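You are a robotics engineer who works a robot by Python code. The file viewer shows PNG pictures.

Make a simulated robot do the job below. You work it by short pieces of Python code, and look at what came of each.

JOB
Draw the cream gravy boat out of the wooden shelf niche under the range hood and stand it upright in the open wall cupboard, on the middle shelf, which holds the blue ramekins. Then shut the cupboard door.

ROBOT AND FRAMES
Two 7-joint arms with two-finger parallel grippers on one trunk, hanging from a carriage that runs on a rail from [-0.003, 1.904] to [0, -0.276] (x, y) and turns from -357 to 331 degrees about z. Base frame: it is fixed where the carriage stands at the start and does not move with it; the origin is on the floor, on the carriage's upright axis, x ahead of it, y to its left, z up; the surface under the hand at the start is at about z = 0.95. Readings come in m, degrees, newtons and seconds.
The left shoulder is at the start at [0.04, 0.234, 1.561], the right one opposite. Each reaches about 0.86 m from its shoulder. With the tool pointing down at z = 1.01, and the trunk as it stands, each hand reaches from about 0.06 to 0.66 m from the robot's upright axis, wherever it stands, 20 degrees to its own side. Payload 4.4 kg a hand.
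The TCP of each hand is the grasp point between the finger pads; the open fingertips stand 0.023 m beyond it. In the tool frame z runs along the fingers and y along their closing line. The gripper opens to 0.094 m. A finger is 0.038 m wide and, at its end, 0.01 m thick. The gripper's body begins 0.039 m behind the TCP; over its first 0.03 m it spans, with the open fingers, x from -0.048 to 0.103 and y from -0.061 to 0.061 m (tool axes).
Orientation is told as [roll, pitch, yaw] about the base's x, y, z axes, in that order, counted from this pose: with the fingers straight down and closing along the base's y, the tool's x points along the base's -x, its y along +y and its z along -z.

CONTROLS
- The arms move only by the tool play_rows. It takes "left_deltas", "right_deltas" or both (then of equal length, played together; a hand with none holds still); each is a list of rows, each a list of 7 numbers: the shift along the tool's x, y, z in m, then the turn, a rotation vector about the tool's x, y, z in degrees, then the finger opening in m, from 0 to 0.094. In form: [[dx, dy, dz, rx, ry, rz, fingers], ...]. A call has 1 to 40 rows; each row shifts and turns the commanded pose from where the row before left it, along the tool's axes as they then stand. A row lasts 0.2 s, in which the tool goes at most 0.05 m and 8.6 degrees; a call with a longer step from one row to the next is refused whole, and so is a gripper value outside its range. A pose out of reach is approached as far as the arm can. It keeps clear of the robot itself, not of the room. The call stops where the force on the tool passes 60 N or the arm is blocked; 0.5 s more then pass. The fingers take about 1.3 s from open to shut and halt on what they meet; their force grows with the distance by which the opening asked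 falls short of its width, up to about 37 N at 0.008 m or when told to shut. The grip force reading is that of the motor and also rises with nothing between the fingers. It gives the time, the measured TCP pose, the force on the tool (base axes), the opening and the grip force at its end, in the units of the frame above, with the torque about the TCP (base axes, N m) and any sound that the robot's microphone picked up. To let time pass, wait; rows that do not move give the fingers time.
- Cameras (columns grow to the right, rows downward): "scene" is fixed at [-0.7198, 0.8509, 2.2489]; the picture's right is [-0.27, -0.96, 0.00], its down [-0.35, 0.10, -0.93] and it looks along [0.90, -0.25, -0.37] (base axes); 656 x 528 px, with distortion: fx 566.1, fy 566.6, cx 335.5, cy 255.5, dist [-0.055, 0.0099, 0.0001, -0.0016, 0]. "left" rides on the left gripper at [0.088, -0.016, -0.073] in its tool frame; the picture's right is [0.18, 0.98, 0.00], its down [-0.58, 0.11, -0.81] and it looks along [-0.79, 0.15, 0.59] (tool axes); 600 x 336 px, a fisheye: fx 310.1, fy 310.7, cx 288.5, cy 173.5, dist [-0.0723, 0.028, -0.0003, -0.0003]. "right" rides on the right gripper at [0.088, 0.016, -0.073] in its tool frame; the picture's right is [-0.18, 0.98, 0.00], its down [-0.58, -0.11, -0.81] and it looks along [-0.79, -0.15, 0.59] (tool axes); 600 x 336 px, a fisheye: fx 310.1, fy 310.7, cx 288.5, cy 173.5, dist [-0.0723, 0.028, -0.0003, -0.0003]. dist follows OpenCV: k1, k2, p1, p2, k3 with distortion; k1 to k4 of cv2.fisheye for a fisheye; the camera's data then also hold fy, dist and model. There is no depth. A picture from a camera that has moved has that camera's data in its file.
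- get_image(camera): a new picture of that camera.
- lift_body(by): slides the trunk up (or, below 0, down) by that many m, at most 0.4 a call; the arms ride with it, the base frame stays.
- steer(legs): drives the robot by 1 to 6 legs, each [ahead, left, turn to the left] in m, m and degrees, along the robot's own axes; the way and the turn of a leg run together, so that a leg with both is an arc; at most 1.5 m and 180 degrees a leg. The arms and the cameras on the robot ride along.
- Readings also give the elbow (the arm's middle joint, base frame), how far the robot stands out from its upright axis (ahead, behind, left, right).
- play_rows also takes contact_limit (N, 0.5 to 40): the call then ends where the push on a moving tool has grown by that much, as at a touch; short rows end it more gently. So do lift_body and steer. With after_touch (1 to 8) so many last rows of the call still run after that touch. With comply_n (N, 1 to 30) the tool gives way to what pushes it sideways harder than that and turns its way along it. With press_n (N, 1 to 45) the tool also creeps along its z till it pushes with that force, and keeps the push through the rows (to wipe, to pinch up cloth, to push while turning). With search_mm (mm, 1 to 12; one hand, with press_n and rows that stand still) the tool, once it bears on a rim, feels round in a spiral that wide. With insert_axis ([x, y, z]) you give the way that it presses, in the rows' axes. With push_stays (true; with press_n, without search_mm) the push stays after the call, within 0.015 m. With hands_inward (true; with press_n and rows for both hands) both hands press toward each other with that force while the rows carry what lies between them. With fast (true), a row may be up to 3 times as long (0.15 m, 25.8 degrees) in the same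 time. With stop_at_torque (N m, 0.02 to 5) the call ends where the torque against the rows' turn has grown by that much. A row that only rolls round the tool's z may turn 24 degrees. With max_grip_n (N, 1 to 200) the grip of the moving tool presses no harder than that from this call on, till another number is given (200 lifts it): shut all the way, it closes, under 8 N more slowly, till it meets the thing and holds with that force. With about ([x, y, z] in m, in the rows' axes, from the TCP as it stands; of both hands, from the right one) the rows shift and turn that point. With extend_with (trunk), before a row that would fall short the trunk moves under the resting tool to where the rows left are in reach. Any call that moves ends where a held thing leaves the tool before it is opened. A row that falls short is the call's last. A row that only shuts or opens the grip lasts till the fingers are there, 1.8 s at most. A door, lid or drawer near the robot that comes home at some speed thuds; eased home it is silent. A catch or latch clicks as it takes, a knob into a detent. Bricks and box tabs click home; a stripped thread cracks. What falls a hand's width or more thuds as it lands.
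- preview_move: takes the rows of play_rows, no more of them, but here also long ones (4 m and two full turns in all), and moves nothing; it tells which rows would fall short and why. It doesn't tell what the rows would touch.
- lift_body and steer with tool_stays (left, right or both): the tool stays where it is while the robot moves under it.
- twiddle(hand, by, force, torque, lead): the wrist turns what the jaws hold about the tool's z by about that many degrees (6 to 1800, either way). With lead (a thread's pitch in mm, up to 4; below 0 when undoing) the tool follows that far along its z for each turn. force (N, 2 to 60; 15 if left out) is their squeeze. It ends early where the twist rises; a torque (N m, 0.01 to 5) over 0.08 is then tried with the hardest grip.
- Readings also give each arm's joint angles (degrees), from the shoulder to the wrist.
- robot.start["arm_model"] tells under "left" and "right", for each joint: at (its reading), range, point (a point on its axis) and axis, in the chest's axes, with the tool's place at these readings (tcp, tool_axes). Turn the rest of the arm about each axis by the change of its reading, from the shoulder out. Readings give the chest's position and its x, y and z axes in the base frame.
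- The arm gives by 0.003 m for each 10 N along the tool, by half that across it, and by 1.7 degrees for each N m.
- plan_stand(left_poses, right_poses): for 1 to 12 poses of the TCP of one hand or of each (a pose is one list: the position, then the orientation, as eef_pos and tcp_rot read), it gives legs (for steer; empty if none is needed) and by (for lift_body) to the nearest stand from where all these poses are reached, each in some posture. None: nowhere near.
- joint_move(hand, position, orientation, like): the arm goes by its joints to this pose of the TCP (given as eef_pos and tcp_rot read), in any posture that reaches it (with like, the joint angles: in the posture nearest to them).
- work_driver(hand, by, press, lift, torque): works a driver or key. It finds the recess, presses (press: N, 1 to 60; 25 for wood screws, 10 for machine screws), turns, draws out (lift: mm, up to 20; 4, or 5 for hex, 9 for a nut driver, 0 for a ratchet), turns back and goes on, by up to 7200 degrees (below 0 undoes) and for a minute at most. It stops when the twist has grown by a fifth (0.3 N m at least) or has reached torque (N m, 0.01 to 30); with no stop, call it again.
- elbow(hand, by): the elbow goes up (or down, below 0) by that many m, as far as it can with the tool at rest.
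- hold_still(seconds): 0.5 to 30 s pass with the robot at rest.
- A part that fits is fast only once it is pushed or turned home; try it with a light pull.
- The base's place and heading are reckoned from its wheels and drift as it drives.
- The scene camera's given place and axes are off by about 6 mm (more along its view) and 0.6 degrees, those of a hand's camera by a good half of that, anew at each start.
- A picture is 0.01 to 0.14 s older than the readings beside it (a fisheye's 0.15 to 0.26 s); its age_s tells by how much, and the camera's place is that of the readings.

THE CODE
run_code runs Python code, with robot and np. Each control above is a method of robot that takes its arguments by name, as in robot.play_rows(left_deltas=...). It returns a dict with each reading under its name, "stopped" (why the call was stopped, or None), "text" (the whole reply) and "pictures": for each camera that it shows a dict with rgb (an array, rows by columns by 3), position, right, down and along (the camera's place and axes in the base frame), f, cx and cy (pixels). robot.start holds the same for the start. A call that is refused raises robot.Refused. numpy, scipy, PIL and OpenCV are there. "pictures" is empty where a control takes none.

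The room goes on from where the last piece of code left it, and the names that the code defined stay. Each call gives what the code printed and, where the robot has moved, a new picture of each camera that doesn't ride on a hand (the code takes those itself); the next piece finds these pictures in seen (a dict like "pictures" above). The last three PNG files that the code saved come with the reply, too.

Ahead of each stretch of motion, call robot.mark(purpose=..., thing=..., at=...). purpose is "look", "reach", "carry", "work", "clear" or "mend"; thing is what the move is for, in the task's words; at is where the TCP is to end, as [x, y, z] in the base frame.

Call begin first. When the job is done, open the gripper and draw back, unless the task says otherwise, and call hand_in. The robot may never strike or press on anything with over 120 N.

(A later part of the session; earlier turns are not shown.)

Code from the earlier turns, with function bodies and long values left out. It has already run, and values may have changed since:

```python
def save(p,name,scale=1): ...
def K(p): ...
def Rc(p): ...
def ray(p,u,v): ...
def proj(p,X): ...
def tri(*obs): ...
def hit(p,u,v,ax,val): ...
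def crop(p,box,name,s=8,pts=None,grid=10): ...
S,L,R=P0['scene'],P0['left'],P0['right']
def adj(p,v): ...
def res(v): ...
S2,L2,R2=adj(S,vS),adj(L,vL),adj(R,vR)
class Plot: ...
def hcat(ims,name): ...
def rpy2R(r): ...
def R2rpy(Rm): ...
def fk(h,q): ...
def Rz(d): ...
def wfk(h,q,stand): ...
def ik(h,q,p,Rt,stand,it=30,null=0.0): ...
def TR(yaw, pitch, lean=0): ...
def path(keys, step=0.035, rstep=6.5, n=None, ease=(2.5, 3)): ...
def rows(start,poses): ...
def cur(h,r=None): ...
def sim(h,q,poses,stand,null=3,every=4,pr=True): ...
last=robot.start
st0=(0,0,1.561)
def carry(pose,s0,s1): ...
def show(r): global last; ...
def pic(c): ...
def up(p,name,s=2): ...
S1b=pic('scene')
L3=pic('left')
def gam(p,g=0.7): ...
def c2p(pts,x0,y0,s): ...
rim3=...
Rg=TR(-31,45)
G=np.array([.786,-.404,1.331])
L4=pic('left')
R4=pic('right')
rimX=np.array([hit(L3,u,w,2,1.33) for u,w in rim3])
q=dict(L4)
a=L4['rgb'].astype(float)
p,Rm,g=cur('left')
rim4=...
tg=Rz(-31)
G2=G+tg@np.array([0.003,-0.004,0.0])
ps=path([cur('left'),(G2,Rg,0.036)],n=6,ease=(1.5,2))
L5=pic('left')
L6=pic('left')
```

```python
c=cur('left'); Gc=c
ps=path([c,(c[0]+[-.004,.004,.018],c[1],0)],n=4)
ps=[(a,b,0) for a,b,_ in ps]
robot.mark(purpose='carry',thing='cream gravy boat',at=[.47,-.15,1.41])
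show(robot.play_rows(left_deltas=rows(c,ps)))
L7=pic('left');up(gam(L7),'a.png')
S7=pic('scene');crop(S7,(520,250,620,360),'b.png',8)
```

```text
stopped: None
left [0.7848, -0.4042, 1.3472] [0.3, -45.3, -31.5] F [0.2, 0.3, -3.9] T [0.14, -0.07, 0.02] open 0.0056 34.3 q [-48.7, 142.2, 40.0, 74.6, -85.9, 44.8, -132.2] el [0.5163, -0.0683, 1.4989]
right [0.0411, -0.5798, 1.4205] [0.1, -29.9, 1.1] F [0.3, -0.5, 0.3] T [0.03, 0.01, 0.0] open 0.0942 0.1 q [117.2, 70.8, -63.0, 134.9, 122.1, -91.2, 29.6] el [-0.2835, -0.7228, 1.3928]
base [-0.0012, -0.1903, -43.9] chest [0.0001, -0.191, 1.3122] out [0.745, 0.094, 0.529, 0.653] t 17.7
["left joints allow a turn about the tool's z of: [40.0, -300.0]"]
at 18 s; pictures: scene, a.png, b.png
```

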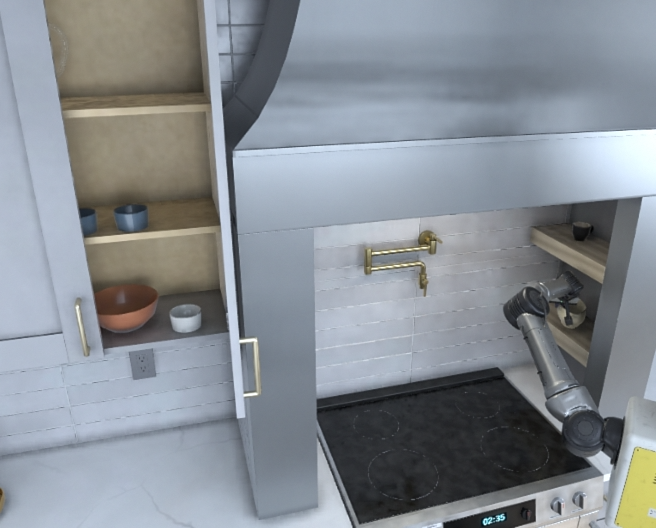

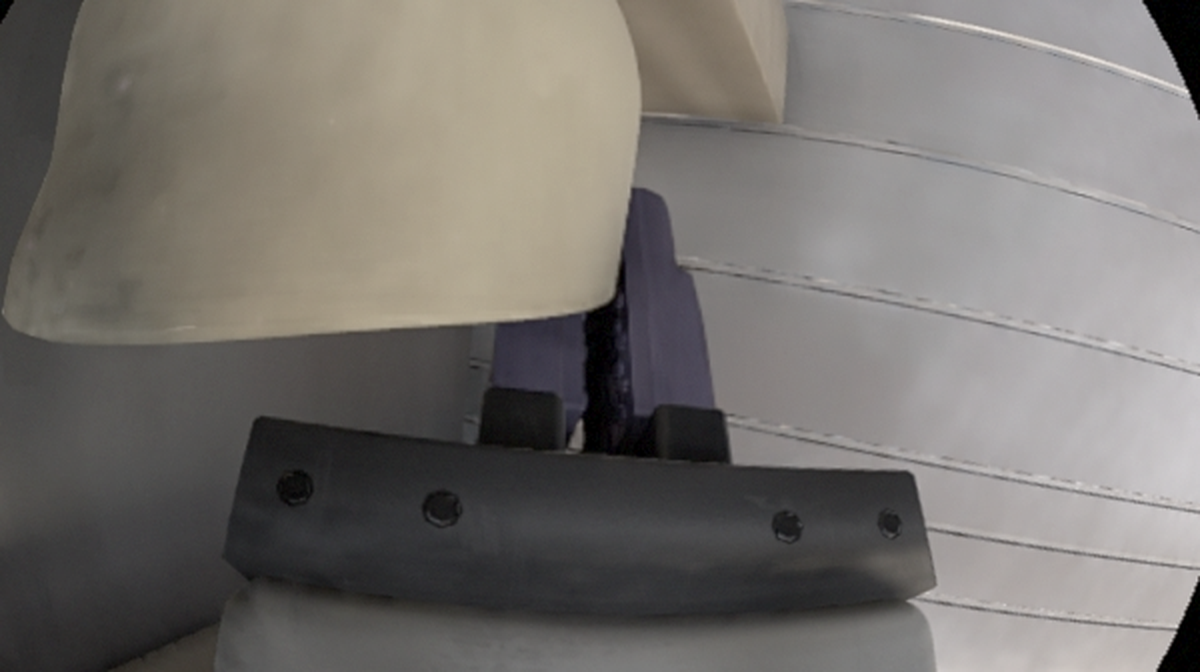

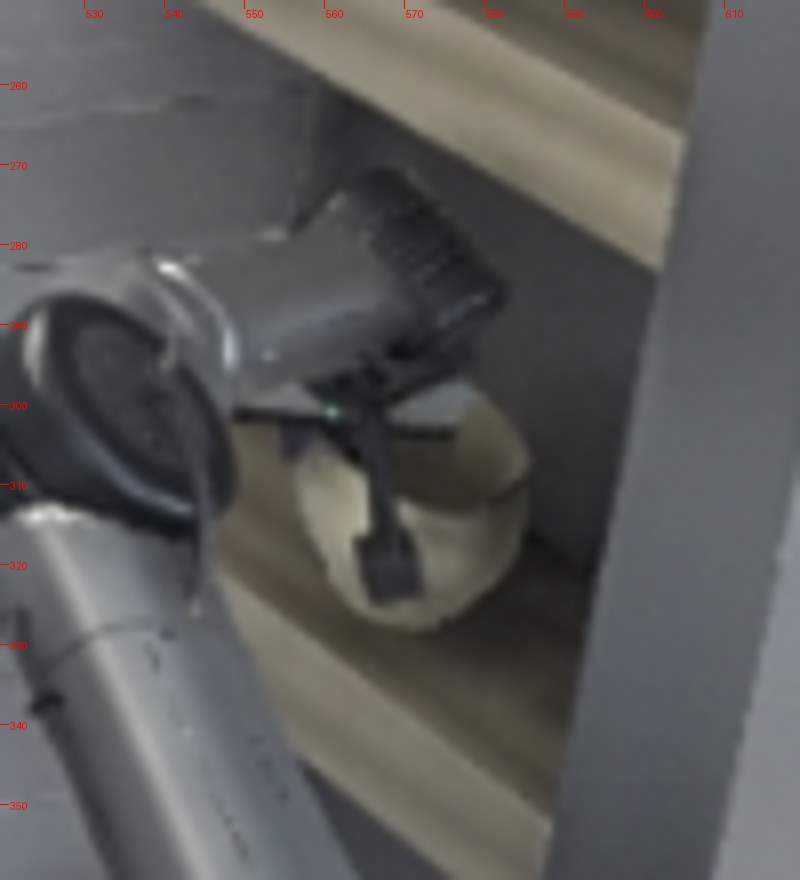

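```python
BOX=dict(door=([.326,.762,1.445],[.68,.786,2.5]),dh=([.345,.72,1.475],[.362,.766,1.63]),lpost=([.5,.56,.95],[.595,.737,2]),lwall=([.5,.716,.95],[1,.737,2]),rpost=([.5,-.57,.95],[.595,-.386,2]),beam=([.5,-.57,1.812],[1,.737,2.5]),
 rsh=([.59,-.55,1.198],[1,-.388,1.252]),rsh2=([.59,-.55,1.502],[1,-.388,1.558]),ldoor=([.665,1.094,1.445],[1,2,2.5]),lh=([.625,1.115,1.475],[.67,1.135,1.63]),cupb=([.69,.74,1.445],[1,1.1,1.467]),cupm=([.69,.74,1.757],[1,1.1,1.776]),cupu=([.69,.74,2.065],[1,1.1,2.083]),cups=([.68,.74,1.445],[1,.762,2.5]),counter=([.33,-2,0],[1,2,.96]))
Rg0=TR(-31,45)
boatT=[]
for t_,l_ in [(-.09,-.055),(-.06,-.02),(-.03,0),(0,.005),(.035,-.002),(.055,-.025),(.085,-.015),(.045,-.06),(.02,-.075),(-.01,-.082),(-.05,-.078)]:
    for z_ in [0,-.04]: boatT.append(Rg0.T@(tg@[t_,l_,z_]))
for t_,l_ in [(-.04,-.045),(0,-.015),(.03,-.03),(0,-.063)]: boatT.append(Rg0.T@(tg@[t_,l_,-.079]))
boatT=np.array(boatT)
def spheres(h,q,stand,boat=False,op=0.094):
    t,Rm,P,A=wfk(h,q,stand); out=[]
    for a in np.linspace(0,1,6): out.append(('upper',P[1]+(P[3]-P[1])*a,.055)); out.append(('fore',P[3]+(P[5]-P[3])*a,.042))
    out.append(('elbow',P[3],.078))
    for s_ in(-.025,.025): out.append(('wrist',P[5]+s_*A[5],.042))
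    for x in(-.04,.025):
        for y in(-.053,.053):
            for z in(-.047,-.09): out.append(('grip',t+Rm@[x,y,z],.009))
    out.append(('cam',t+Rm@[.094,.016*(1 if h=='right' else -1),-.079],.024))
    for x in(-.014,.014):
        for s_ in(-1,1): out.append(('fing',t+Rm@[x,s_*(op/2+.005),.018],.006)); out.append(('fing',t+Rm@[x,s_*(op/2+.008),-.01],.008))
    if boat: out+=[('boat',t+Rm@b,0.) for b in boatT]
    return out
def clear(sp,skip=(),boxes=None):
    C=np.array([s[1] for s in sp]);r=np.array([s[2] for s in sp]); o={}
    for k,(lo,hi) in (boxes or BOX).items():
        if k in skip: continue
        d=np.linalg.norm(np.maximum(np.maximum(np.array(lo)-C,C-np.array(hi)),0),axis=1)-r; i=d.argmin(); o[k]=(round(float(d[i]),3),sp[i][0])
    return o
def minclear(lst,lim=.12):
    o={}
    for j,c in enumerate(lst):
        for k,v in c.items():
            if k not in o or v[0]<o[k][0]: o[k]=v+(j,)
    return {k:v for k,v in o.items() if v[0]<lim}
def simc(h,q,ps,stand,boat=False,boxes=None):
    cl=[]
    for p,Rm,g in ps:
        q,e=ik(h,q,p,Rm,stand,null=3); cl.append(clear(spheres(h,q,stand,boat,g),boxes=boxes))
        if e>2e-3: print('short',e)
    return q,minclear(cl)
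stG=(-0.191,-43.9,1.312)
c=cur('left'); c=(c[0],c[1],0)
for dz in [.05,.25]:
    cy=carry((np.array([.30,.44,1.561+dz]),TR(29,45),0),st0,stG)
    ps=path([c,(np.array([.715,-.265,1.358]),TR(-28,45),0),cy],step=.03)
    q,cl=simc('left',last['left_joint angles'],ps,stG,True); print(dz,cy[0],q.round(),cl,robot.preview_move(left_deltas=rows(c,ps))['text'])
    for y1,h1 in [(.25,20),(.28,25),(.3,15),(.33,5),(.35,0),(.3,5),(.25,5)]:
        cl=[]
        for a in np.linspace(0,2,61):
            s_=(np.interp(a,[0,1,2],[-.19,y1,.82]),np.interp(a,[0,1,2],[-43.9,h1,-43]),1.312)
            cl.append(clear(spheres('left',q,s_,True,0)+spheres('right',last['right_joint angles'],s_)))
        print('  ',y1,h1,minclear(cl))
crop(S1b,(540,240,656,440),'a.png',5); crop(S,(540,150,656,350),'b.png',5)
```

```text
short 0.0030724370138429454
short 0.007697524319512576
0.05 [ 0.5213 -0.082   1.362 ] [   7.   81.   43.  144. -102.  115. -114.] {'rpost': (0.039, 'wrist', 0), 'rsh': (0.017, 'boat', 0), 'rsh2': (0.025, 'wrist', 0)} left hand would fall short: row 16 (row 16: joint 4, 6 at its end (1 is at the shoulder); short by 0.006 m and 0.0 degrees; the last pose is in reach with the trunk moved by -0.05 m; with extend_with the robot looks for a place from which the rows are in reach)
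   0.25 20 {'door': (0.027, 'grip', 40), 'dh': (0.056, 'grip', 41), 'lpost': (0.09, 'boat', 18), 'lwall': (0.117, 'boat', 52), 'cupb': (0.119, 'boat', 60)}
   0.28 25 {'door': (0.069, 'grip', 41), 'dh': (0.097, 'grip', 41), 'lpost': (0.09, 'boat', 17), 'cupb': (0.119, 'boat', 60)}
   0.3 15 {'door': (0.031, 'grip', 38), 'dh': (0.059, 'grip', 39), 'lpost': (0.066, 'boat', 19), 'lwall': (0.118, 'boat', 52), 'cupb': (0.119, 'boat', 60)}
   0.33 5 {'door': (-0.009, 'grip', 36), 'dh': (0.021, 'grip', 36), 'lpost': (0.035, 'boat', 20), 'lwall': (0.093, 'boat', 25), 'cupb': (0.119, 'boat', 60)}
   0.35 0 {'door': (-0.009, 'grip', 34), 'dh': (0.009, 'grip', 35), 'lpost': (0.018, 'boat', 21), 'lwall': (0.069, 'boat', 26), 'cupb': (0.119, 'boat', 60)}
   0.3 5 {'door': (-0.009, 'grip', 37), 'dh': (0.01, 'grip', 37), 'lpost': (0.042, 'boat', 21), 'lwall': (0.08, 'boat', 43), 'cupb': (0.119, 'boat', 60)}
   0.25 5 {'door': (-0.009, 'grip', 41), 'dh': (0.009, 'grip', 38), 'lpost': (0.055, 'boat', 22), 'lwall': (0.059, 'boat', 44), 'cupb': (0.119, 'boat', 60)}
0.25 [ 0.5213 -0.082   1.562 ] [  26.  121.   25.  116.  -76.   96. -123.] {'rpost': (0.039, 'wrist', 0), 'beam': (0.098, 'wrist', 18), 'rsh': (0.016, 'boat', 0), 'rsh2': (0.025, 'wrist', 0)} every row is in reach
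   0.25 20 {'door': (0.005, 'boat', 39), 'dh': (0.032, 'boat', 39), 'lpost': (0.094, 'boat', 18), 'lwall': (0.119, 'boat', 51), 'beam': (0.098, 'wrist', 0), 'cupb': (0.107, 'boat', 60)}
   0.28 25 {'door': (0.05, 'boat', 42), 'dh': (0.049, 'boat', 23), 'lpost': (0.094, 'boat', 17), 'beam': (0.098, 'wrist', 0), 'cupb': (0.107, 'boat', 60)}
   0.3 15 {'door': (0.008, 'boat', 37), 'dh': (0.007, 'boat', 25), 'lpost': (0.07, 'boat', 19), 'beam': (0.098, 'wrist', 0), 'cupb': (0.107, 'boat', 60)}
   0.33 5 {'door': (-0.009, 'grip', 34), 'dh': (0.0, 'boat', 27), 'lpost': (0.039, 'boat', 20), 'lwall': (0.095, 'boat', 44), 'beam': (0.098, 'wrist', 0), 'cupb': (0.107, 'boat', 60)}
   0.35 0 {'door': (-0.009, 'grip', 33), 'dh': (-0.009, 'grip', 33), 'lpost': (0.022, 'boat', 21), 'lwall': (0.074, 'boat', 25), 'beam': (0.098, 'wrist', 0), 'cupb': (0.107, 'boat', 60)}
   0.3 5 {'door': (-0.009, 'grip', 36), 'dh': (-0.007, 'grip', 36), 'lpost': (0.046, 'boat', 21), 'lwall': (0.082, 'boat', 44), 'beam': (0.098, 'wrist', 0), 'cupb': (0.107, 'boat', 60)}
   0.25 5 {'door': (-0.009, 'grip', 40), 'dh': (-0.009, 'grip', 36), 'lpost': (0.059, 'boat', 22), 'lwall': (0.061, 'boat', 45), 'beam': (0.098, 'wrist', 0), 'cupb': (0.107, 'boat', 60)}
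at 18 s; pictures: scene, a.png, b.png
```

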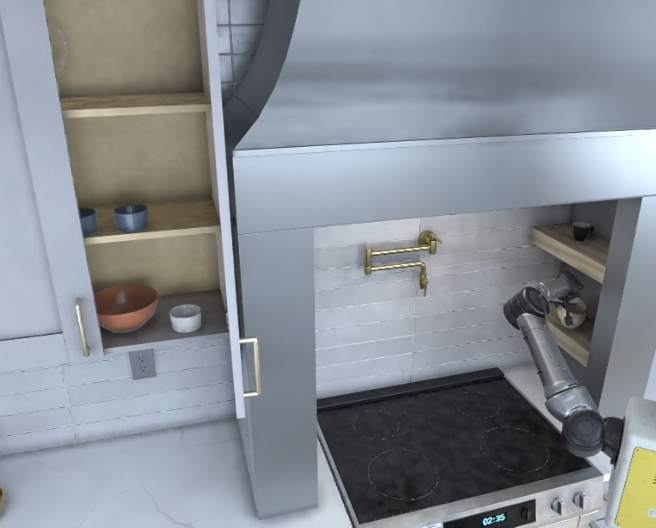

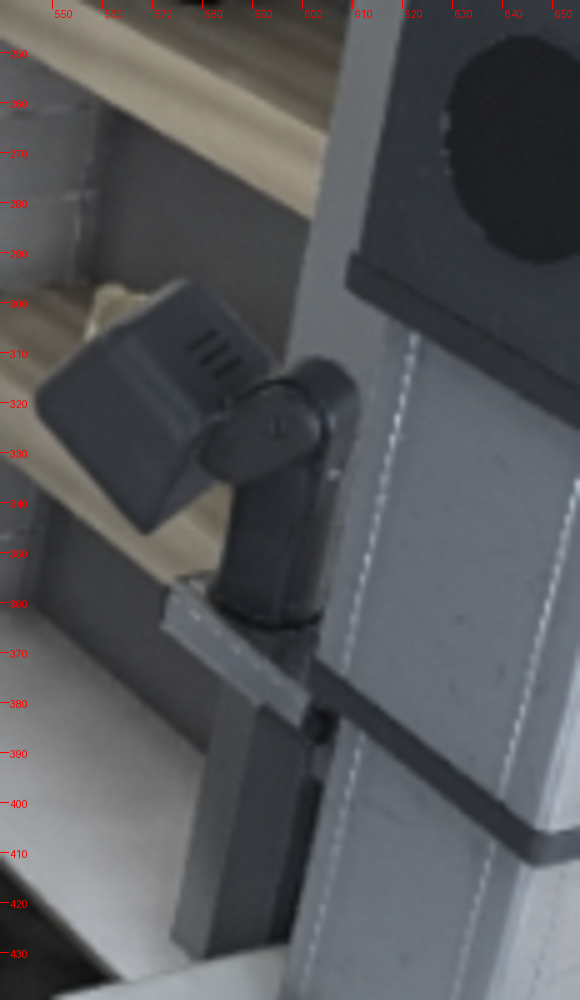

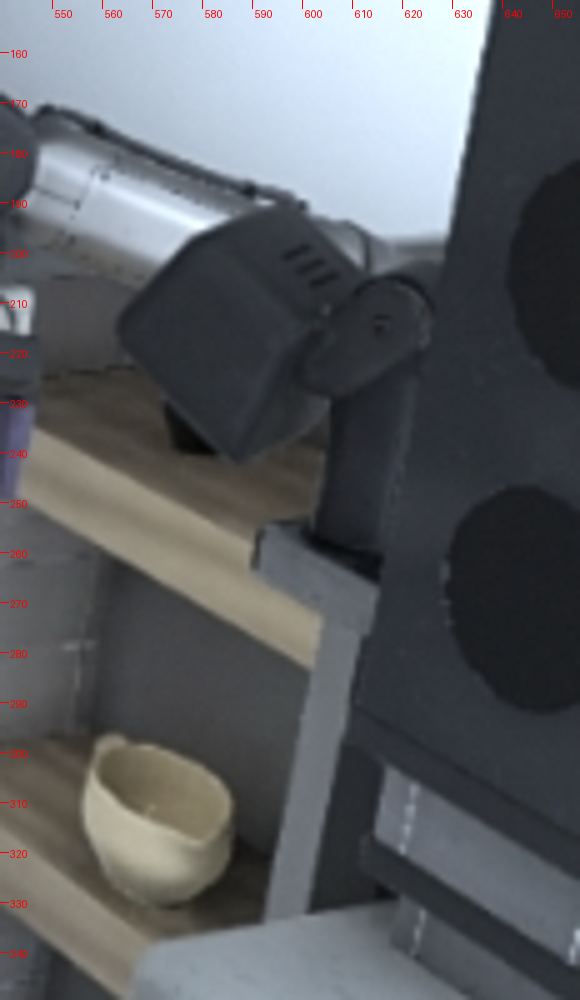

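```python
Sb=dict(S2);Sb['position']=S2['position']+[0,0,.25]
print(tri((S2,563,215),(Sb,546.5,319)),tri((S2,587,242),(Sb,568.5,346)),tri((S2,615.5,215),(Sb,595,325)),tri((S2,597,189.5),(Sb,577,295.5)))
for cx,cyy in [(.26,.42),(.23,.42)]:
    cy=carry((np.array([cx,cyy,1.561+.25]),TR(29,45),0),st0,stG)
    ps=path([c,(np.array([.715,-.265,1.362]),TR(-28,45),0),cy],step=.03)
    q,cl=simc('left',last['left_joint angles'],ps,stG,True); print(cy[0],q.round(),cl,robot.preview_move(left_deltas=rows(c,ps))['text'])
    for ys,hs in [([.27],[22]),([.29],[25]),([.17,.47],[12,12]),([.17,.47],[8,8])]:
        cl=[]
        n=len(ys)+1
        for a in np.linspace(0,n,61):
            s_=(np.interp(a,range(n+1),[-.19]+ys+[.82]),np.interp(a,range(n+1),[-43.9]+hs+[-43]),1.312)
            cl.append(clear(spheres('left',q,s_,True,0)+spheres('right',last['right_joint angles'],s_)))
        print('  ',ys,hs,minclear(cl))
```

```text
(array([0.2419, 0.0752, 1.8804]), [0.0004, 0.0004]) (array([0.1862, 0.0491, 1.8365]), [0.0001, 0.0001]) (array([0.1526, 0.0189, 1.9032]), [0.0005, 0.0005]) (array([0.2352, 0.005 , 1.9332]), [0.0017, 0.0017])
[ 0.4786 -0.0687  1.562 ] [  32.  121.   26.  120.  -72.   99. -121.] {'rpost': (0.039, 'wrist', 0), 'rsh': (0.016, 'boat', 0), 'rsh2': (0.025, 'wrist', 0)} every row is in reach
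   [0.27] [22] {'door': (0.029, 'boat', 42), 'dh': (0.056, 'boat', 42)}
   [0.29] [25] {'door': (0.053, 'boat', 42), 'dh': (0.079, 'boat', 42)}
   [0.17, 0.47] [12, 12] {'door': (0.085, 'boat', 25), 'dh': (0.104, 'boat', 23)}
   [0.17, 0.47] [8, 8] {'door': (0.05, 'boat', 27), 'dh': (0.069, 'boat', 24)}
[ 0.457  -0.0479  1.562 ] [  37.  120.   26.  122.  -70.  103. -121.] {'rpost': (0.039, 'wrist', 0), 'rsh': (0.016, 'boat', 0), 'rsh2': (0.025, 'wrist', 0)} every row is in reach
   [0.27] [22] {'door': (0.046, 'boat', 43), 'dh': (0.073, 'boat', 44)}
   [0.29] [25] {'door': (0.067, 'boat', 44), 'dh': (0.094, 'boat', 44)}
   [0.17, 0.47] [12, 12] {'door': (0.107, 'boat', 60)}
   [0.17, 0.47] [8, 8] {'door': (0.08, 'boat', 27), 'dh': (0.099, 'boat', 24)}
at 18 s; pictures: scene
```

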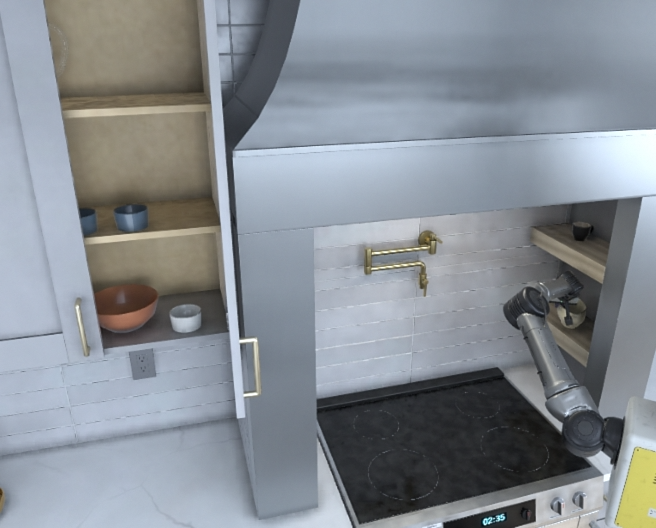

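```python
def leg(y0,h0,y1,h1):
    th=np.radians(h1-h0); Ln=(y1-y0)*(1 if abs(th)<1e-6 else (th/2)/np.sin(th/2)); m=np.radians((h0+h1)/2)
    return [float(Ln*np.sin(m)),float(Ln*np.cos(m)),float(h1-h0)]
robot.mark(purpose='carry',thing='cream gravy boat',at=[float(a) for a in cy[0]])
show(robot.play_rows(left_deltas=rows(c,ps)))
L8=pic('left');R8=pic('right');S8=pic('scene')
assert last['stopped'] is None and last['left_opening']>0.004
ys=[-.19,.16,.47,.82];hs=[-43.9,10,10,-43]
cl=[]
for a in np.linspace(0,3,61):
    s_=(np.interp(a,range(4),ys),np.interp(a,range(4),hs),1.312)
    cl.append(clear(spheres('left',last['left_joint angles'],s_,True,0)+spheres('right',last['right_joint angles'],s_)))
mc=minclear(cl);print(mc); assert min(v[0] for v in mc.values())>0.06
robot.mark(purpose='carry',thing='cream gravy boat',at=[.455,.97,1.875])
show(robot.steer(legs=[leg(ys[i],hs[i],ys[i+1],hs[i+1]) for i in range(3)]))
L9=pic('left');R9=pic('right');S9=pic('scene')
assert last['stopped'] is None
show(robot.lift_body(by=0.313))
L10=pic('left');R10=pic('right');S10=pic('scene')
up(gam(L9),'a.png');up(gam(L10),'b.png');up(gam(R10),'c.png')
```

```text
stopped: None
left [0.455, -0.0512, 1.5633] [0.2, -44.8, -14.9] F [-0.4, 0.0, -4.8] T [0.16, -0.04, -0.01] open 0.0056 34.2 q [38.7, 122.7, 22.7, 121.6, -68.3, 100.3, -121.4] el [0.3263, 0.2502, 1.4955]
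right [0.0411, -0.5799, 1.4205] [0.1, -29.9, 1.1] F [-0.2, 0.5, 0.3] T [0.01, 0.0, 0.02] open 0.0942 0.0 q [117.2, 70.8, -63.0, 134.9, 122.1, -91.2, 29.6] el [-0.2835, -0.7228, 1.3928]
base [-0.0012, -0.1903, -43.9] chest [0.0002, -0.1911, 1.3122] out [0.359, 0.146, 0.627, 0.653] t 22.3
["left joints allow a turn about the tool's z of: [50.0, -300.0]"]
{'door': (0.097, 'boat', 27), 'dh': (0.116, 'boat', 24)}
stopped: None
left [0.452, 0.9619, 1.5642] [0.0, -44.7, -13.9] F [-0.3, 0.5, -5.4] T [0.15, -0.01, -0.01] open 0.0056 34.2 q [38.6, 122.6, 22.7, 121.6, -68.3, 100.2, -121.3] el [0.3193, 1.2589, 1.4945]
right [0.0465, 0.4275, 1.4196] [0.2, -29.9, 1.9] F [0.3, -0.4, -0.6] T [0.02, 0.01, -0.01] open 0.0942 0.0 q [117.2, 70.8, -63.0, 134.9, 122.1, -91.2, 29.6] el [-0.273, 0.2732, 1.3913]
base [-0.001, 0.8132, -42.7] chest [-0.0015, 0.8151, 1.3112] out [0.359, 0.145, 0.628, 0.653] t 29.4
stopped: None
left [0.4514, 0.963, 1.876] [-0.1, -44.7, -13.9] F [0.0, -0.1, -4.8] T [0.19, -0.01, 0.01] open 0.0056 33.9 q [38.6, 122.5, 22.8, 121.7, -68.4, 100.2, -121.2] el [0.3178, 1.2578, 1.8096]
right [0.0471, 0.4271, 1.7317] [0.2, -29.9, 1.9] F [-1.0, 0.2, 0.2] T [0.02, -0.01, -0.01] open 0.0942 0.1 q [117.2, 70.8, -63.2, 135.0, 122.0, -91.0, 29.7] el [-0.275, 0.2783, 1.7067]
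base [-0.001, 0.8135, -42.7] chest [-0.0019, 0.8155, 1.6248] out [0.359, 0.145, 0.628, 0.653] t 33.8
at 34 s; pictures: scene, a.png, b.png, c.png
```

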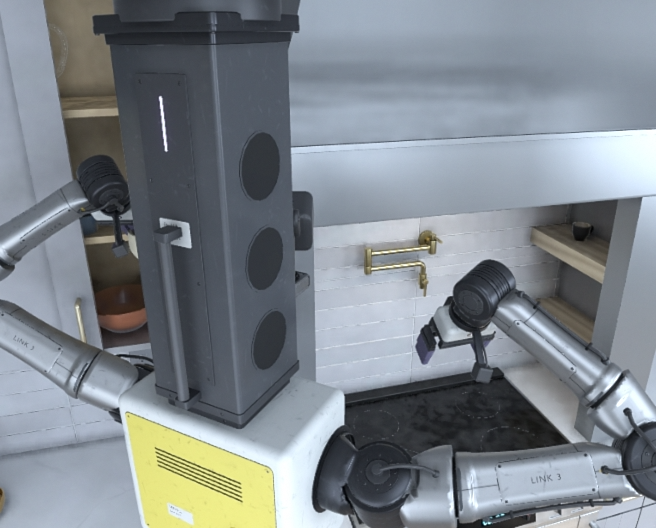

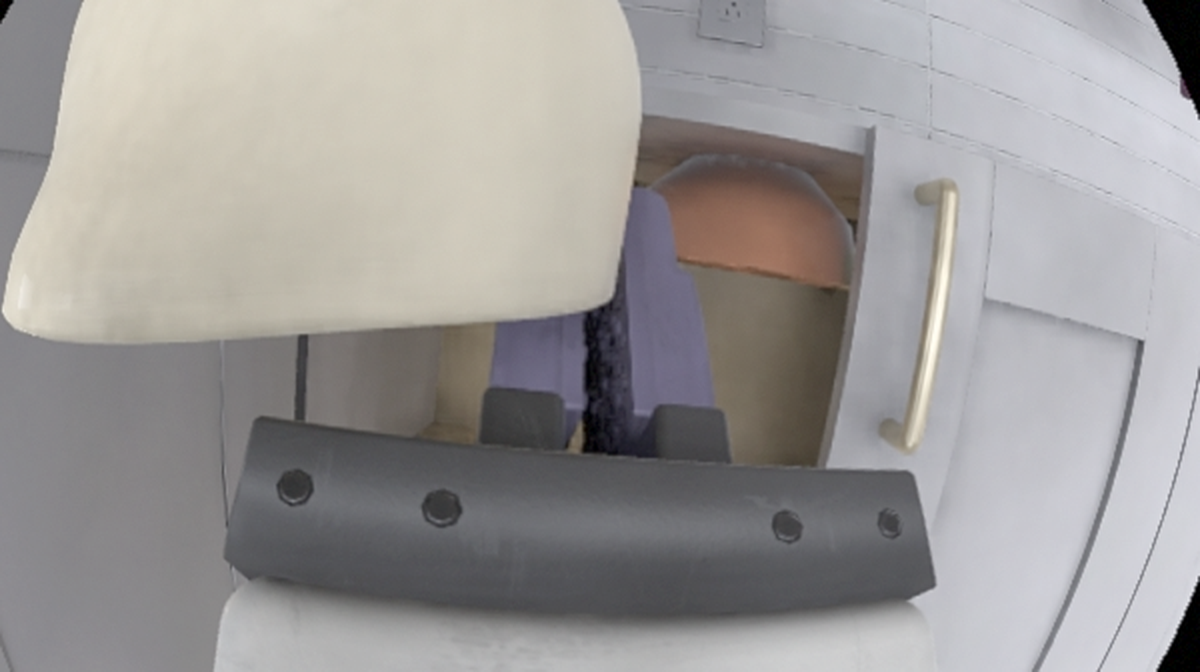

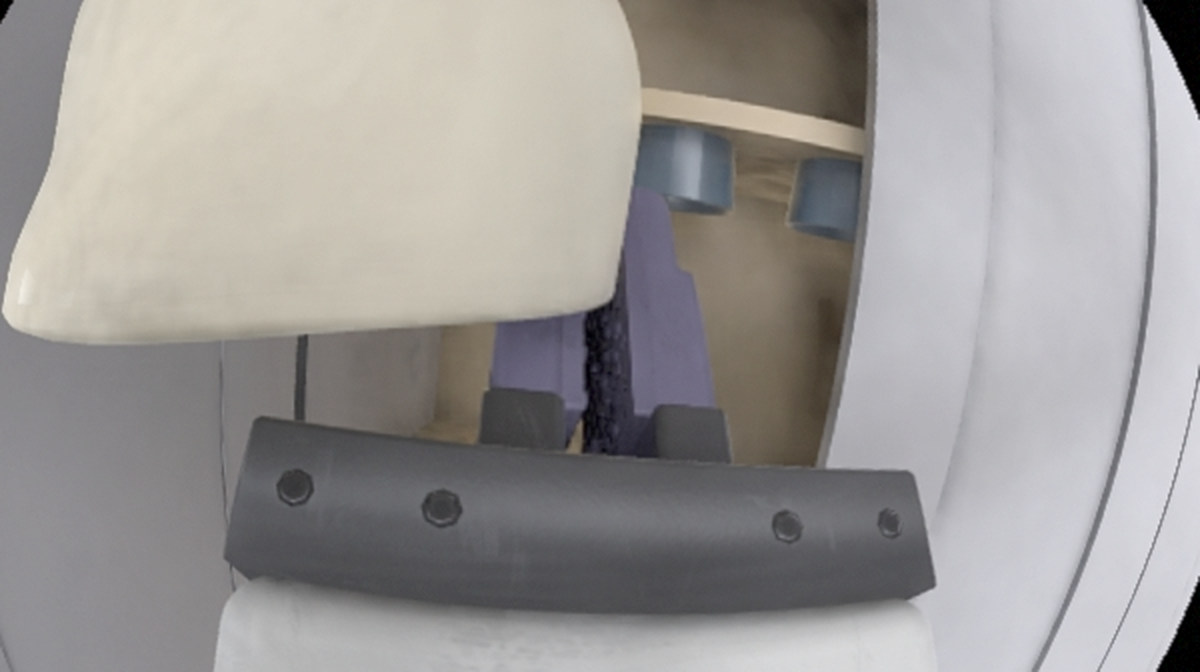

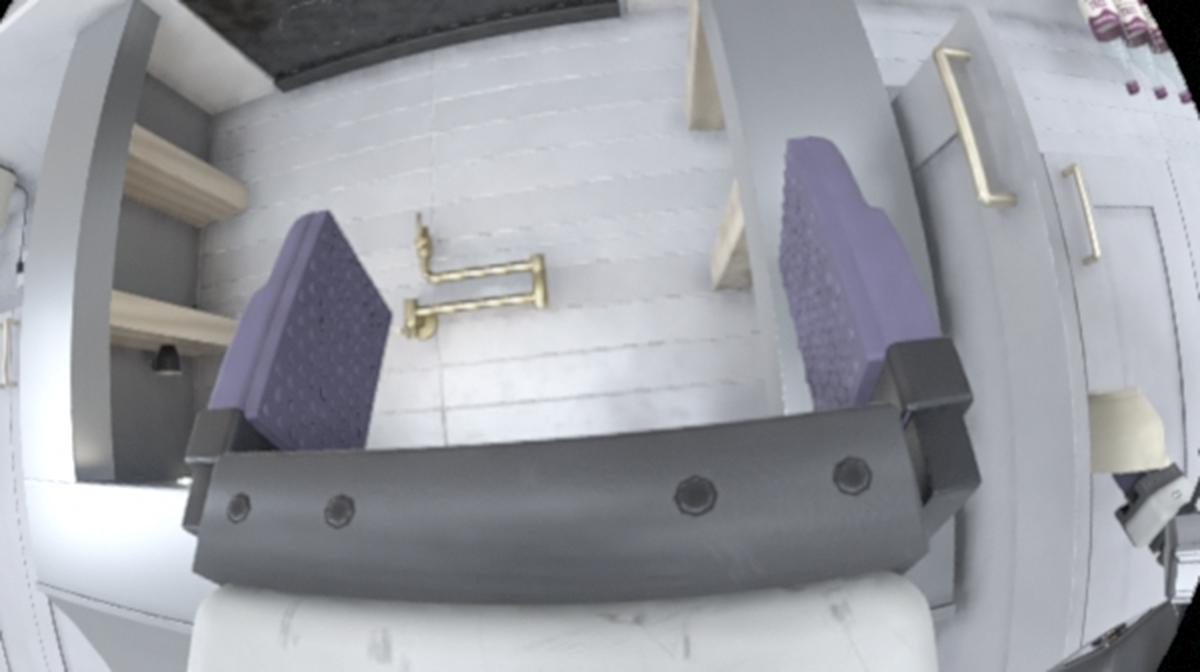

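```python
print('ldoor corner',tri((S2,103,356),(L9,437.5,63.5)))
print('lhandle bot',tri((S2,86,353),(L9,473,94),(R10,537,84.5)),tri((L9,473,94),(R10,537,84.5)))
print('lhandle top',tri((S2,77.5,301),(L9,454,221),(R10,548,128)),tri((L9,454,221),(R10,548,128)))
print('lhandle base',tri((L9,461,96),(R10,533,87)),tri((L9,443,215),(R10,542.5,130.5)))
print('panel corner',tri((L9,492.5,148.5),(R10,547,103)),tri((L9,571,170),(R10,577,103.5)))
print('outlet',tri((S2,155,375.5),(S2,155,375.5),(L9,352,-10))[0], tri((S2,152,348.5),(L9,349,18)),tri((S2,129,351.5),(L9,380.5,23)))
print('rhandle',tri((S2,255.5,339),(L2,569,199),(R10,493,100)),tri((S2,258.5,393),(L2,534,129),(R10,470,26)))
for x in [.68,.69,.70,.71]:
    print(x,'shelf top edge',hit(L10,330,59,0,x),hit(L10,425,76.5,0,x),'bot',hit(L10,330,44.5,0,x),'S',hit(S2,150,231,0,x),'side',hit(L10,153,180,0,x),hit(L10,147,180,0,x))
print('back corner',hit(L10,217,211,0,.965),hit(L9,217,211,0,.965))
for x in [.74,.76,.78]:
    print(x,'ramekin',hit(L10,366,103,0,x),hit(S2,113.5,210,0,x),hit(S2,147.5,207,0,x))
crop(gam(L10),(290,20,460,140),'a.png',6);crop(gam(L9),(300,40,500,236),'b.png',5);crop(R10,(520,170,600,290),'c.png',8)
```

```text
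ldoor corner (array([0.6673, 1.0938, 1.4517]), [0.0014, 0.0014])
lhandle bot (array([0.6343, 1.127 , 1.4846]), [0.0024, 0.0012, 0.0014]) (array([0.6344, 1.128 , 1.4835]), [0.0003, 0.0003])
lhandle top (array([0.6399, 1.128 , 1.6227]), [0.009, 0.0029, 0.0064]) (array([0.6316, 1.1258, 1.6189]), [0.0007, 0.0007])
lhandle base (array([0.6501, 1.1204, 1.4859]), [0.0001, 0.0001]) (array([0.6598, 1.1239, 1.6199]), [0.0005, 0.0005])
panel corner (array([0.6586, 1.1766, 1.5348]), [0.0003, 0.0003]) (array([0.6496, 1.3312, 1.5381]), [0.0036, 0.0036])
outlet [0.6766 0.9769 1.3674] (array([0.9302, 0.9942, 1.3061]), [0.0049, 0.0049]) (array([0.9147, 1.0596, 1.3135]), [0.002, 0.002])
rhandle (array([0.3527, 0.7284, 1.6227]), [0.0015, 0.0019, 0.003]) (array([0.3532, 0.7295, 1.4814]), [0.0019, 0.0013, 0.0027])
0.68 shelf top edge [0.68   0.9713 1.7805] [0.68   1.084  1.7804] bot [0.68   0.9694 1.7629] S [0.68   0.9335 1.7802] side [0.68   0.77   1.9485] [0.68   0.7604 1.95  ]
0.69 shelf top edge [0.69   0.9712 1.7779] [0.69   1.0872 1.7779] bot [0.69   0.9693 1.7599] S [0.69   0.934  1.7768] side [0.69   0.764  1.9509] [0.69   0.7542 1.9524]
0.7 shelf top edge [0.7    0.9712 1.7754] [0.7    1.0905 1.7753] bot [0.7    0.9692 1.7568] S [0.7    0.9346 1.7735] side [0.7    0.7581 1.9533] [0.7    0.7479 1.9549]
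0.71 shelf top edge [0.71   0.9711 1.7729] [0.71   1.0937 1.7728] bot [0.71   0.9691 1.7538] S [0.71   0.9352 1.7701] side [0.71   0.7521 1.9557] [0.71   0.7417 1.9573]
back corner [0.965  0.7702 2.0606] [0.965  0.7697 1.746 ]
0.74 ramekin [0.74   1.0247 1.8174] [0.74   1.0183 1.8245] [0.74   0.9354 1.8249]
0.76 ramekin [0.76   1.0273 1.8149] [0.76   1.0206 1.8186] [0.76   0.9365 1.8191]
0.78 ramekin [0.78   1.0298 1.8125] [0.78   1.0228 1.8128] [0.78   0.9377 1.8132]
at 34 s; pictures: a.png, b.png, c.png
```

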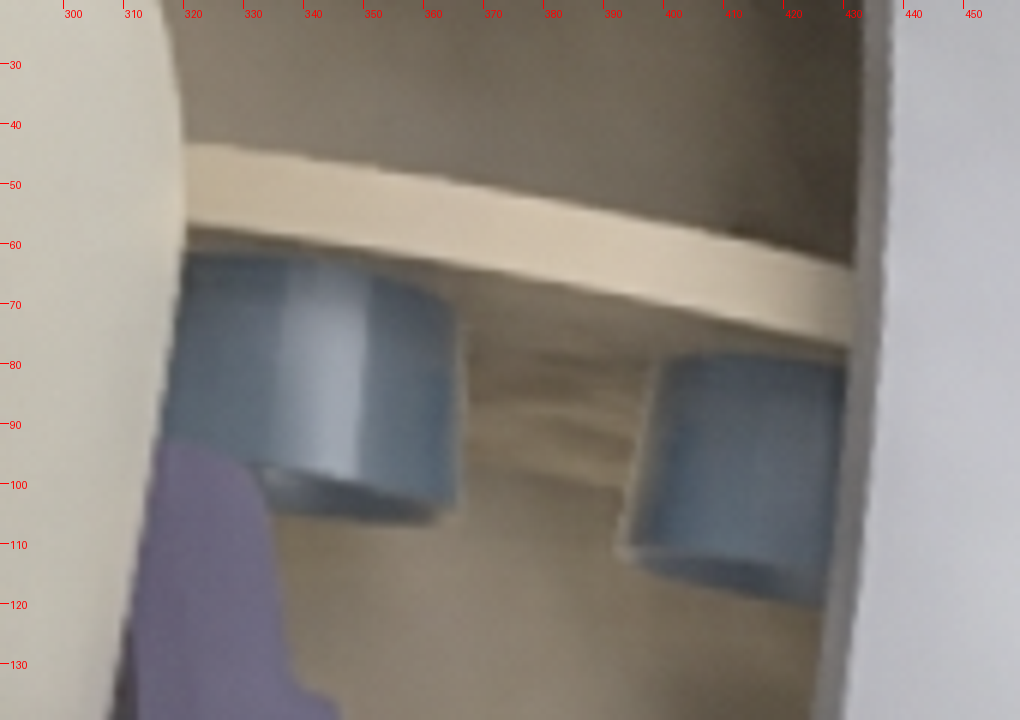

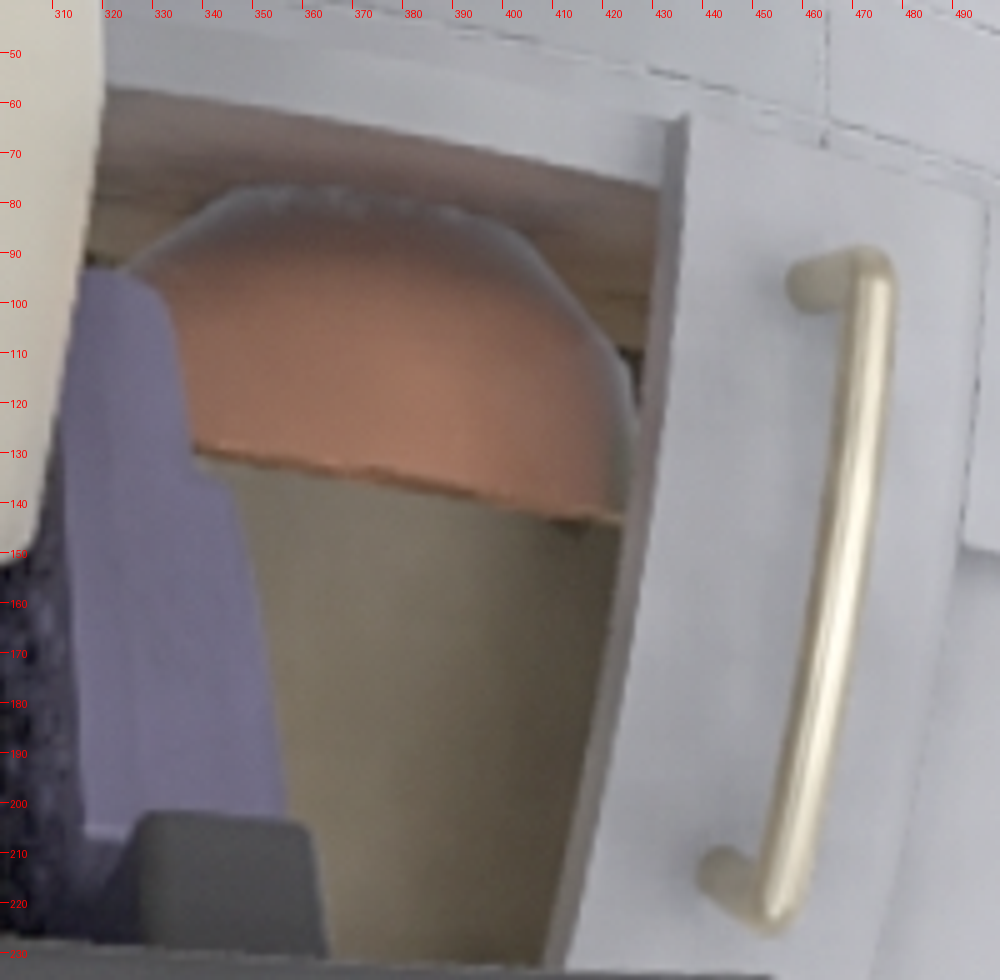

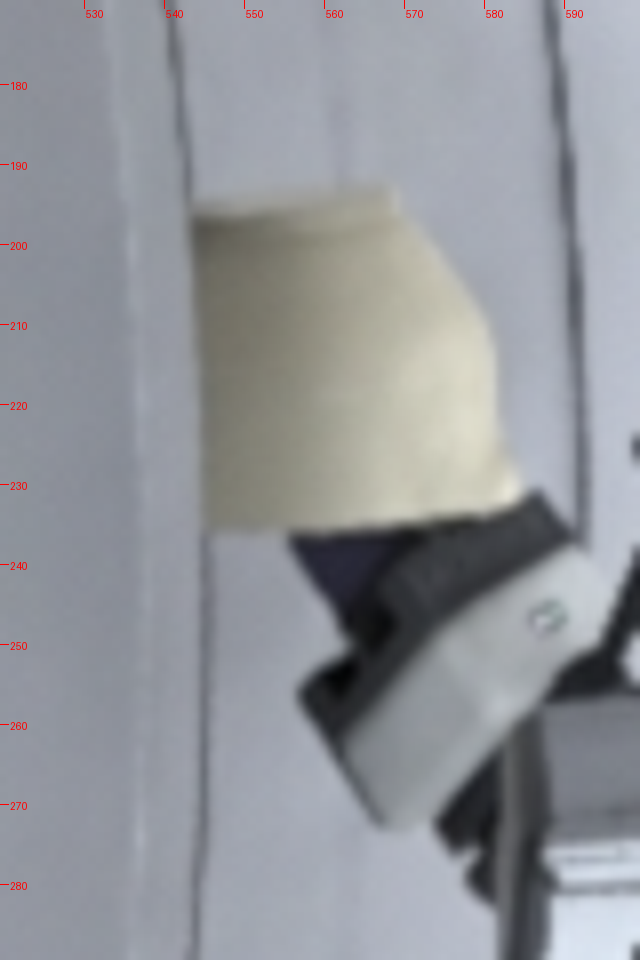

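```python
BOX['cupu']=([.69,.74,2.06],[1,1.1,2.083]);BOX['cups']=([.68,.74,1.445],[1,.768,2.5]);BOX['ram']=([.712,.937,1.77],[.80,1.025,1.822])
stP=(0.8155,-42.7,1.6248)
c=cur('left');c=(c[0],c[1],0)
Rp=TR(-12,46,-1.5); Pp=np.array([.812,.887,1.866])
ps=path([c,(np.array([.62,.899,1.878]),Rp,0),(np.array([.73,.888,1.875]),Rp,0),(Pp,Rp,0)],step=.024,ease=(3,5))
q,cl=simc('left',last['left_joint angles'],ps,stP,True); print(len(ps),q.round(),cl)
t,Rm,P,A=wfk('left',q,stP); print('wrist',P[5],A[5],'top',P[5][2]+.05*abs(A[5][2])+.037*np.sqrt(1-A[5][2]**2))
print(robot.preview_move(left_deltas=rows(c,ps+[(Pp-[0,0,.02],Rp,0)]))['text'])
print(proj(R10,c[0]+boatT@c[1].T).round()[[0,1,-4,-3,-2,-1]])
```

```text
19 [ -18.  131.   27.   66.  -78.   68. -151.] {'door': (0.026, 'boat', 11), 'lpost': (0.083, 'boat', 8), 'lwall': (0.072, 'boat', 14), 'beam': (0.072, 'boat', 14), 'ldoor': (0.09, 'fore', 17), 'cupm': (0.009, 'boat', 18), 'cupu': (0.026, 'wrist', 15), 'cups': (0.041, 'boat', 14), 'ram': (0.031, 'cam', 18)}
wrist [0.6974 0.9083 1.9785] [0.5115 0.7734 0.3745] top 2.031497578047607
every row is in reach
[[586. 235.]
 [585. 214.]
 [567. 195.]
 [559. 194.]
 [546. 196.]
 [549. 197.]]
at 34 s; pictures: scene
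```

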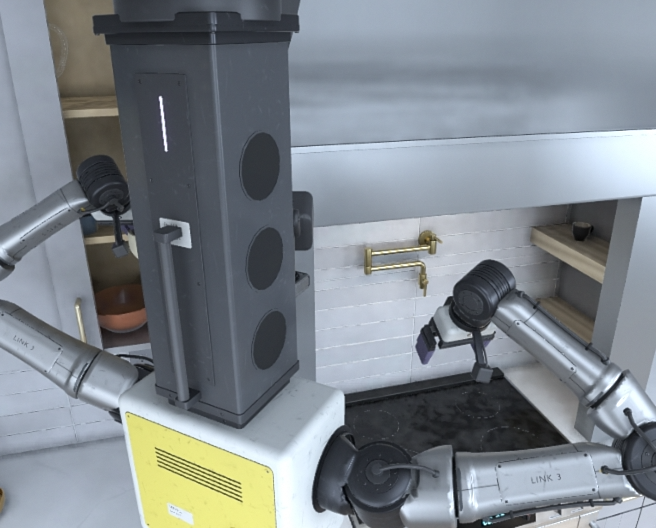

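```python
Pp=np.array([.812,.889,1.869])
ps=path([c,(np.array([.62,.904,1.88]),Rp,0),(np.array([.73,.891,1.877]),Rp,0),(Pp,Rp,0)],step=.024,ease=(3,5))
robot.mark(purpose='carry',thing='cream gravy boat',at=[.812,.889,1.855])
show(robot.play_rows(left_deltas=rows(c,ps)))
assert last['stopped'] is None
L11=pic('left')
ps2=[(Pp-[0,0,.003*(i+1)],Rp,0) for i in range(9)]
show(robot.play_rows(left_deltas=rows((Pp,Rp),ps2),contact_limit=3))
L12=pic('left')
up(gam(L11),'a.png');up(gam(L12),'b.png')
```

```text
stopped: None
left [0.8121, 0.8886, 1.8701] [2.1, -46.2, -13.6] F [-0.7, -0.1, -3.6] T [0.18, -0.02, 0.02] open 0.0056 34.3 q [-17.6, 131.3, 26.9, 65.3, -77.4, 67.7, -151.5] el [0.4525, 1.0858, 1.8632]
right [0.047, 0.4271, 1.7321] [0.2, -29.9, 1.9] F [0.3, -0.2, -0.2] T [0.0, 0.01, 0.01] open 0.0942 0.0 q [117.3, 70.7, -63.2, 135.0, 122.0, -91.1, 29.7] el [-0.275, 0.2783, 1.7067]
base [-0.001, 0.8135, -42.7] chest [-0.002, 0.8155, 1.6248] out [0.577, 0.094, 0.644, 0.653] t 38.7
["left joints allow a turn about the tool's z of: [20.0, -330.0]"]
stopped: stopped in row 8 (left hand): the force on the tool changed by as much as was asked; the commanded pose now lies on the row's line, as far along as the tool got
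left [0.8128, 0.8874, 1.8527] [2.0, -46.1, -13.4] F [1.0, 0.8, -2.6] T [0.1, 0.06, 0.01] open 0.0056 34.7 q [-16.8, 130.0, 25.6, 68.5, -78.8, 66.2, -149.3] el [0.4509, 1.0957, 1.8563]
right [0.047, 0.4271, 1.732] [0.2, -29.9, 1.9] F [0.8, 0.2, -0.9] T [0.0, 0.03, -0.01] open 0.0942 0.1 q [117.3, 70.7, -63.2, 135.0, 122.0, -91.1, 29.7] el [-0.275, 0.2783, 1.7067]
base [-0.001, 0.8135, -42.7] chest [-0.0019, 0.8155, 1.6248] out [0.577, 0.094, 0.643, 0.653] t 40.8
["left joints allow a turn about the tool's z of: [20.0, -330.0]", "stopped in row 8 (left hand): the force on the tool changed by as much as was asked; the commanded pose now lies on the row's line, as far along as the tool got"]
at 41 s; pictures: scene, a.png, b.png
```

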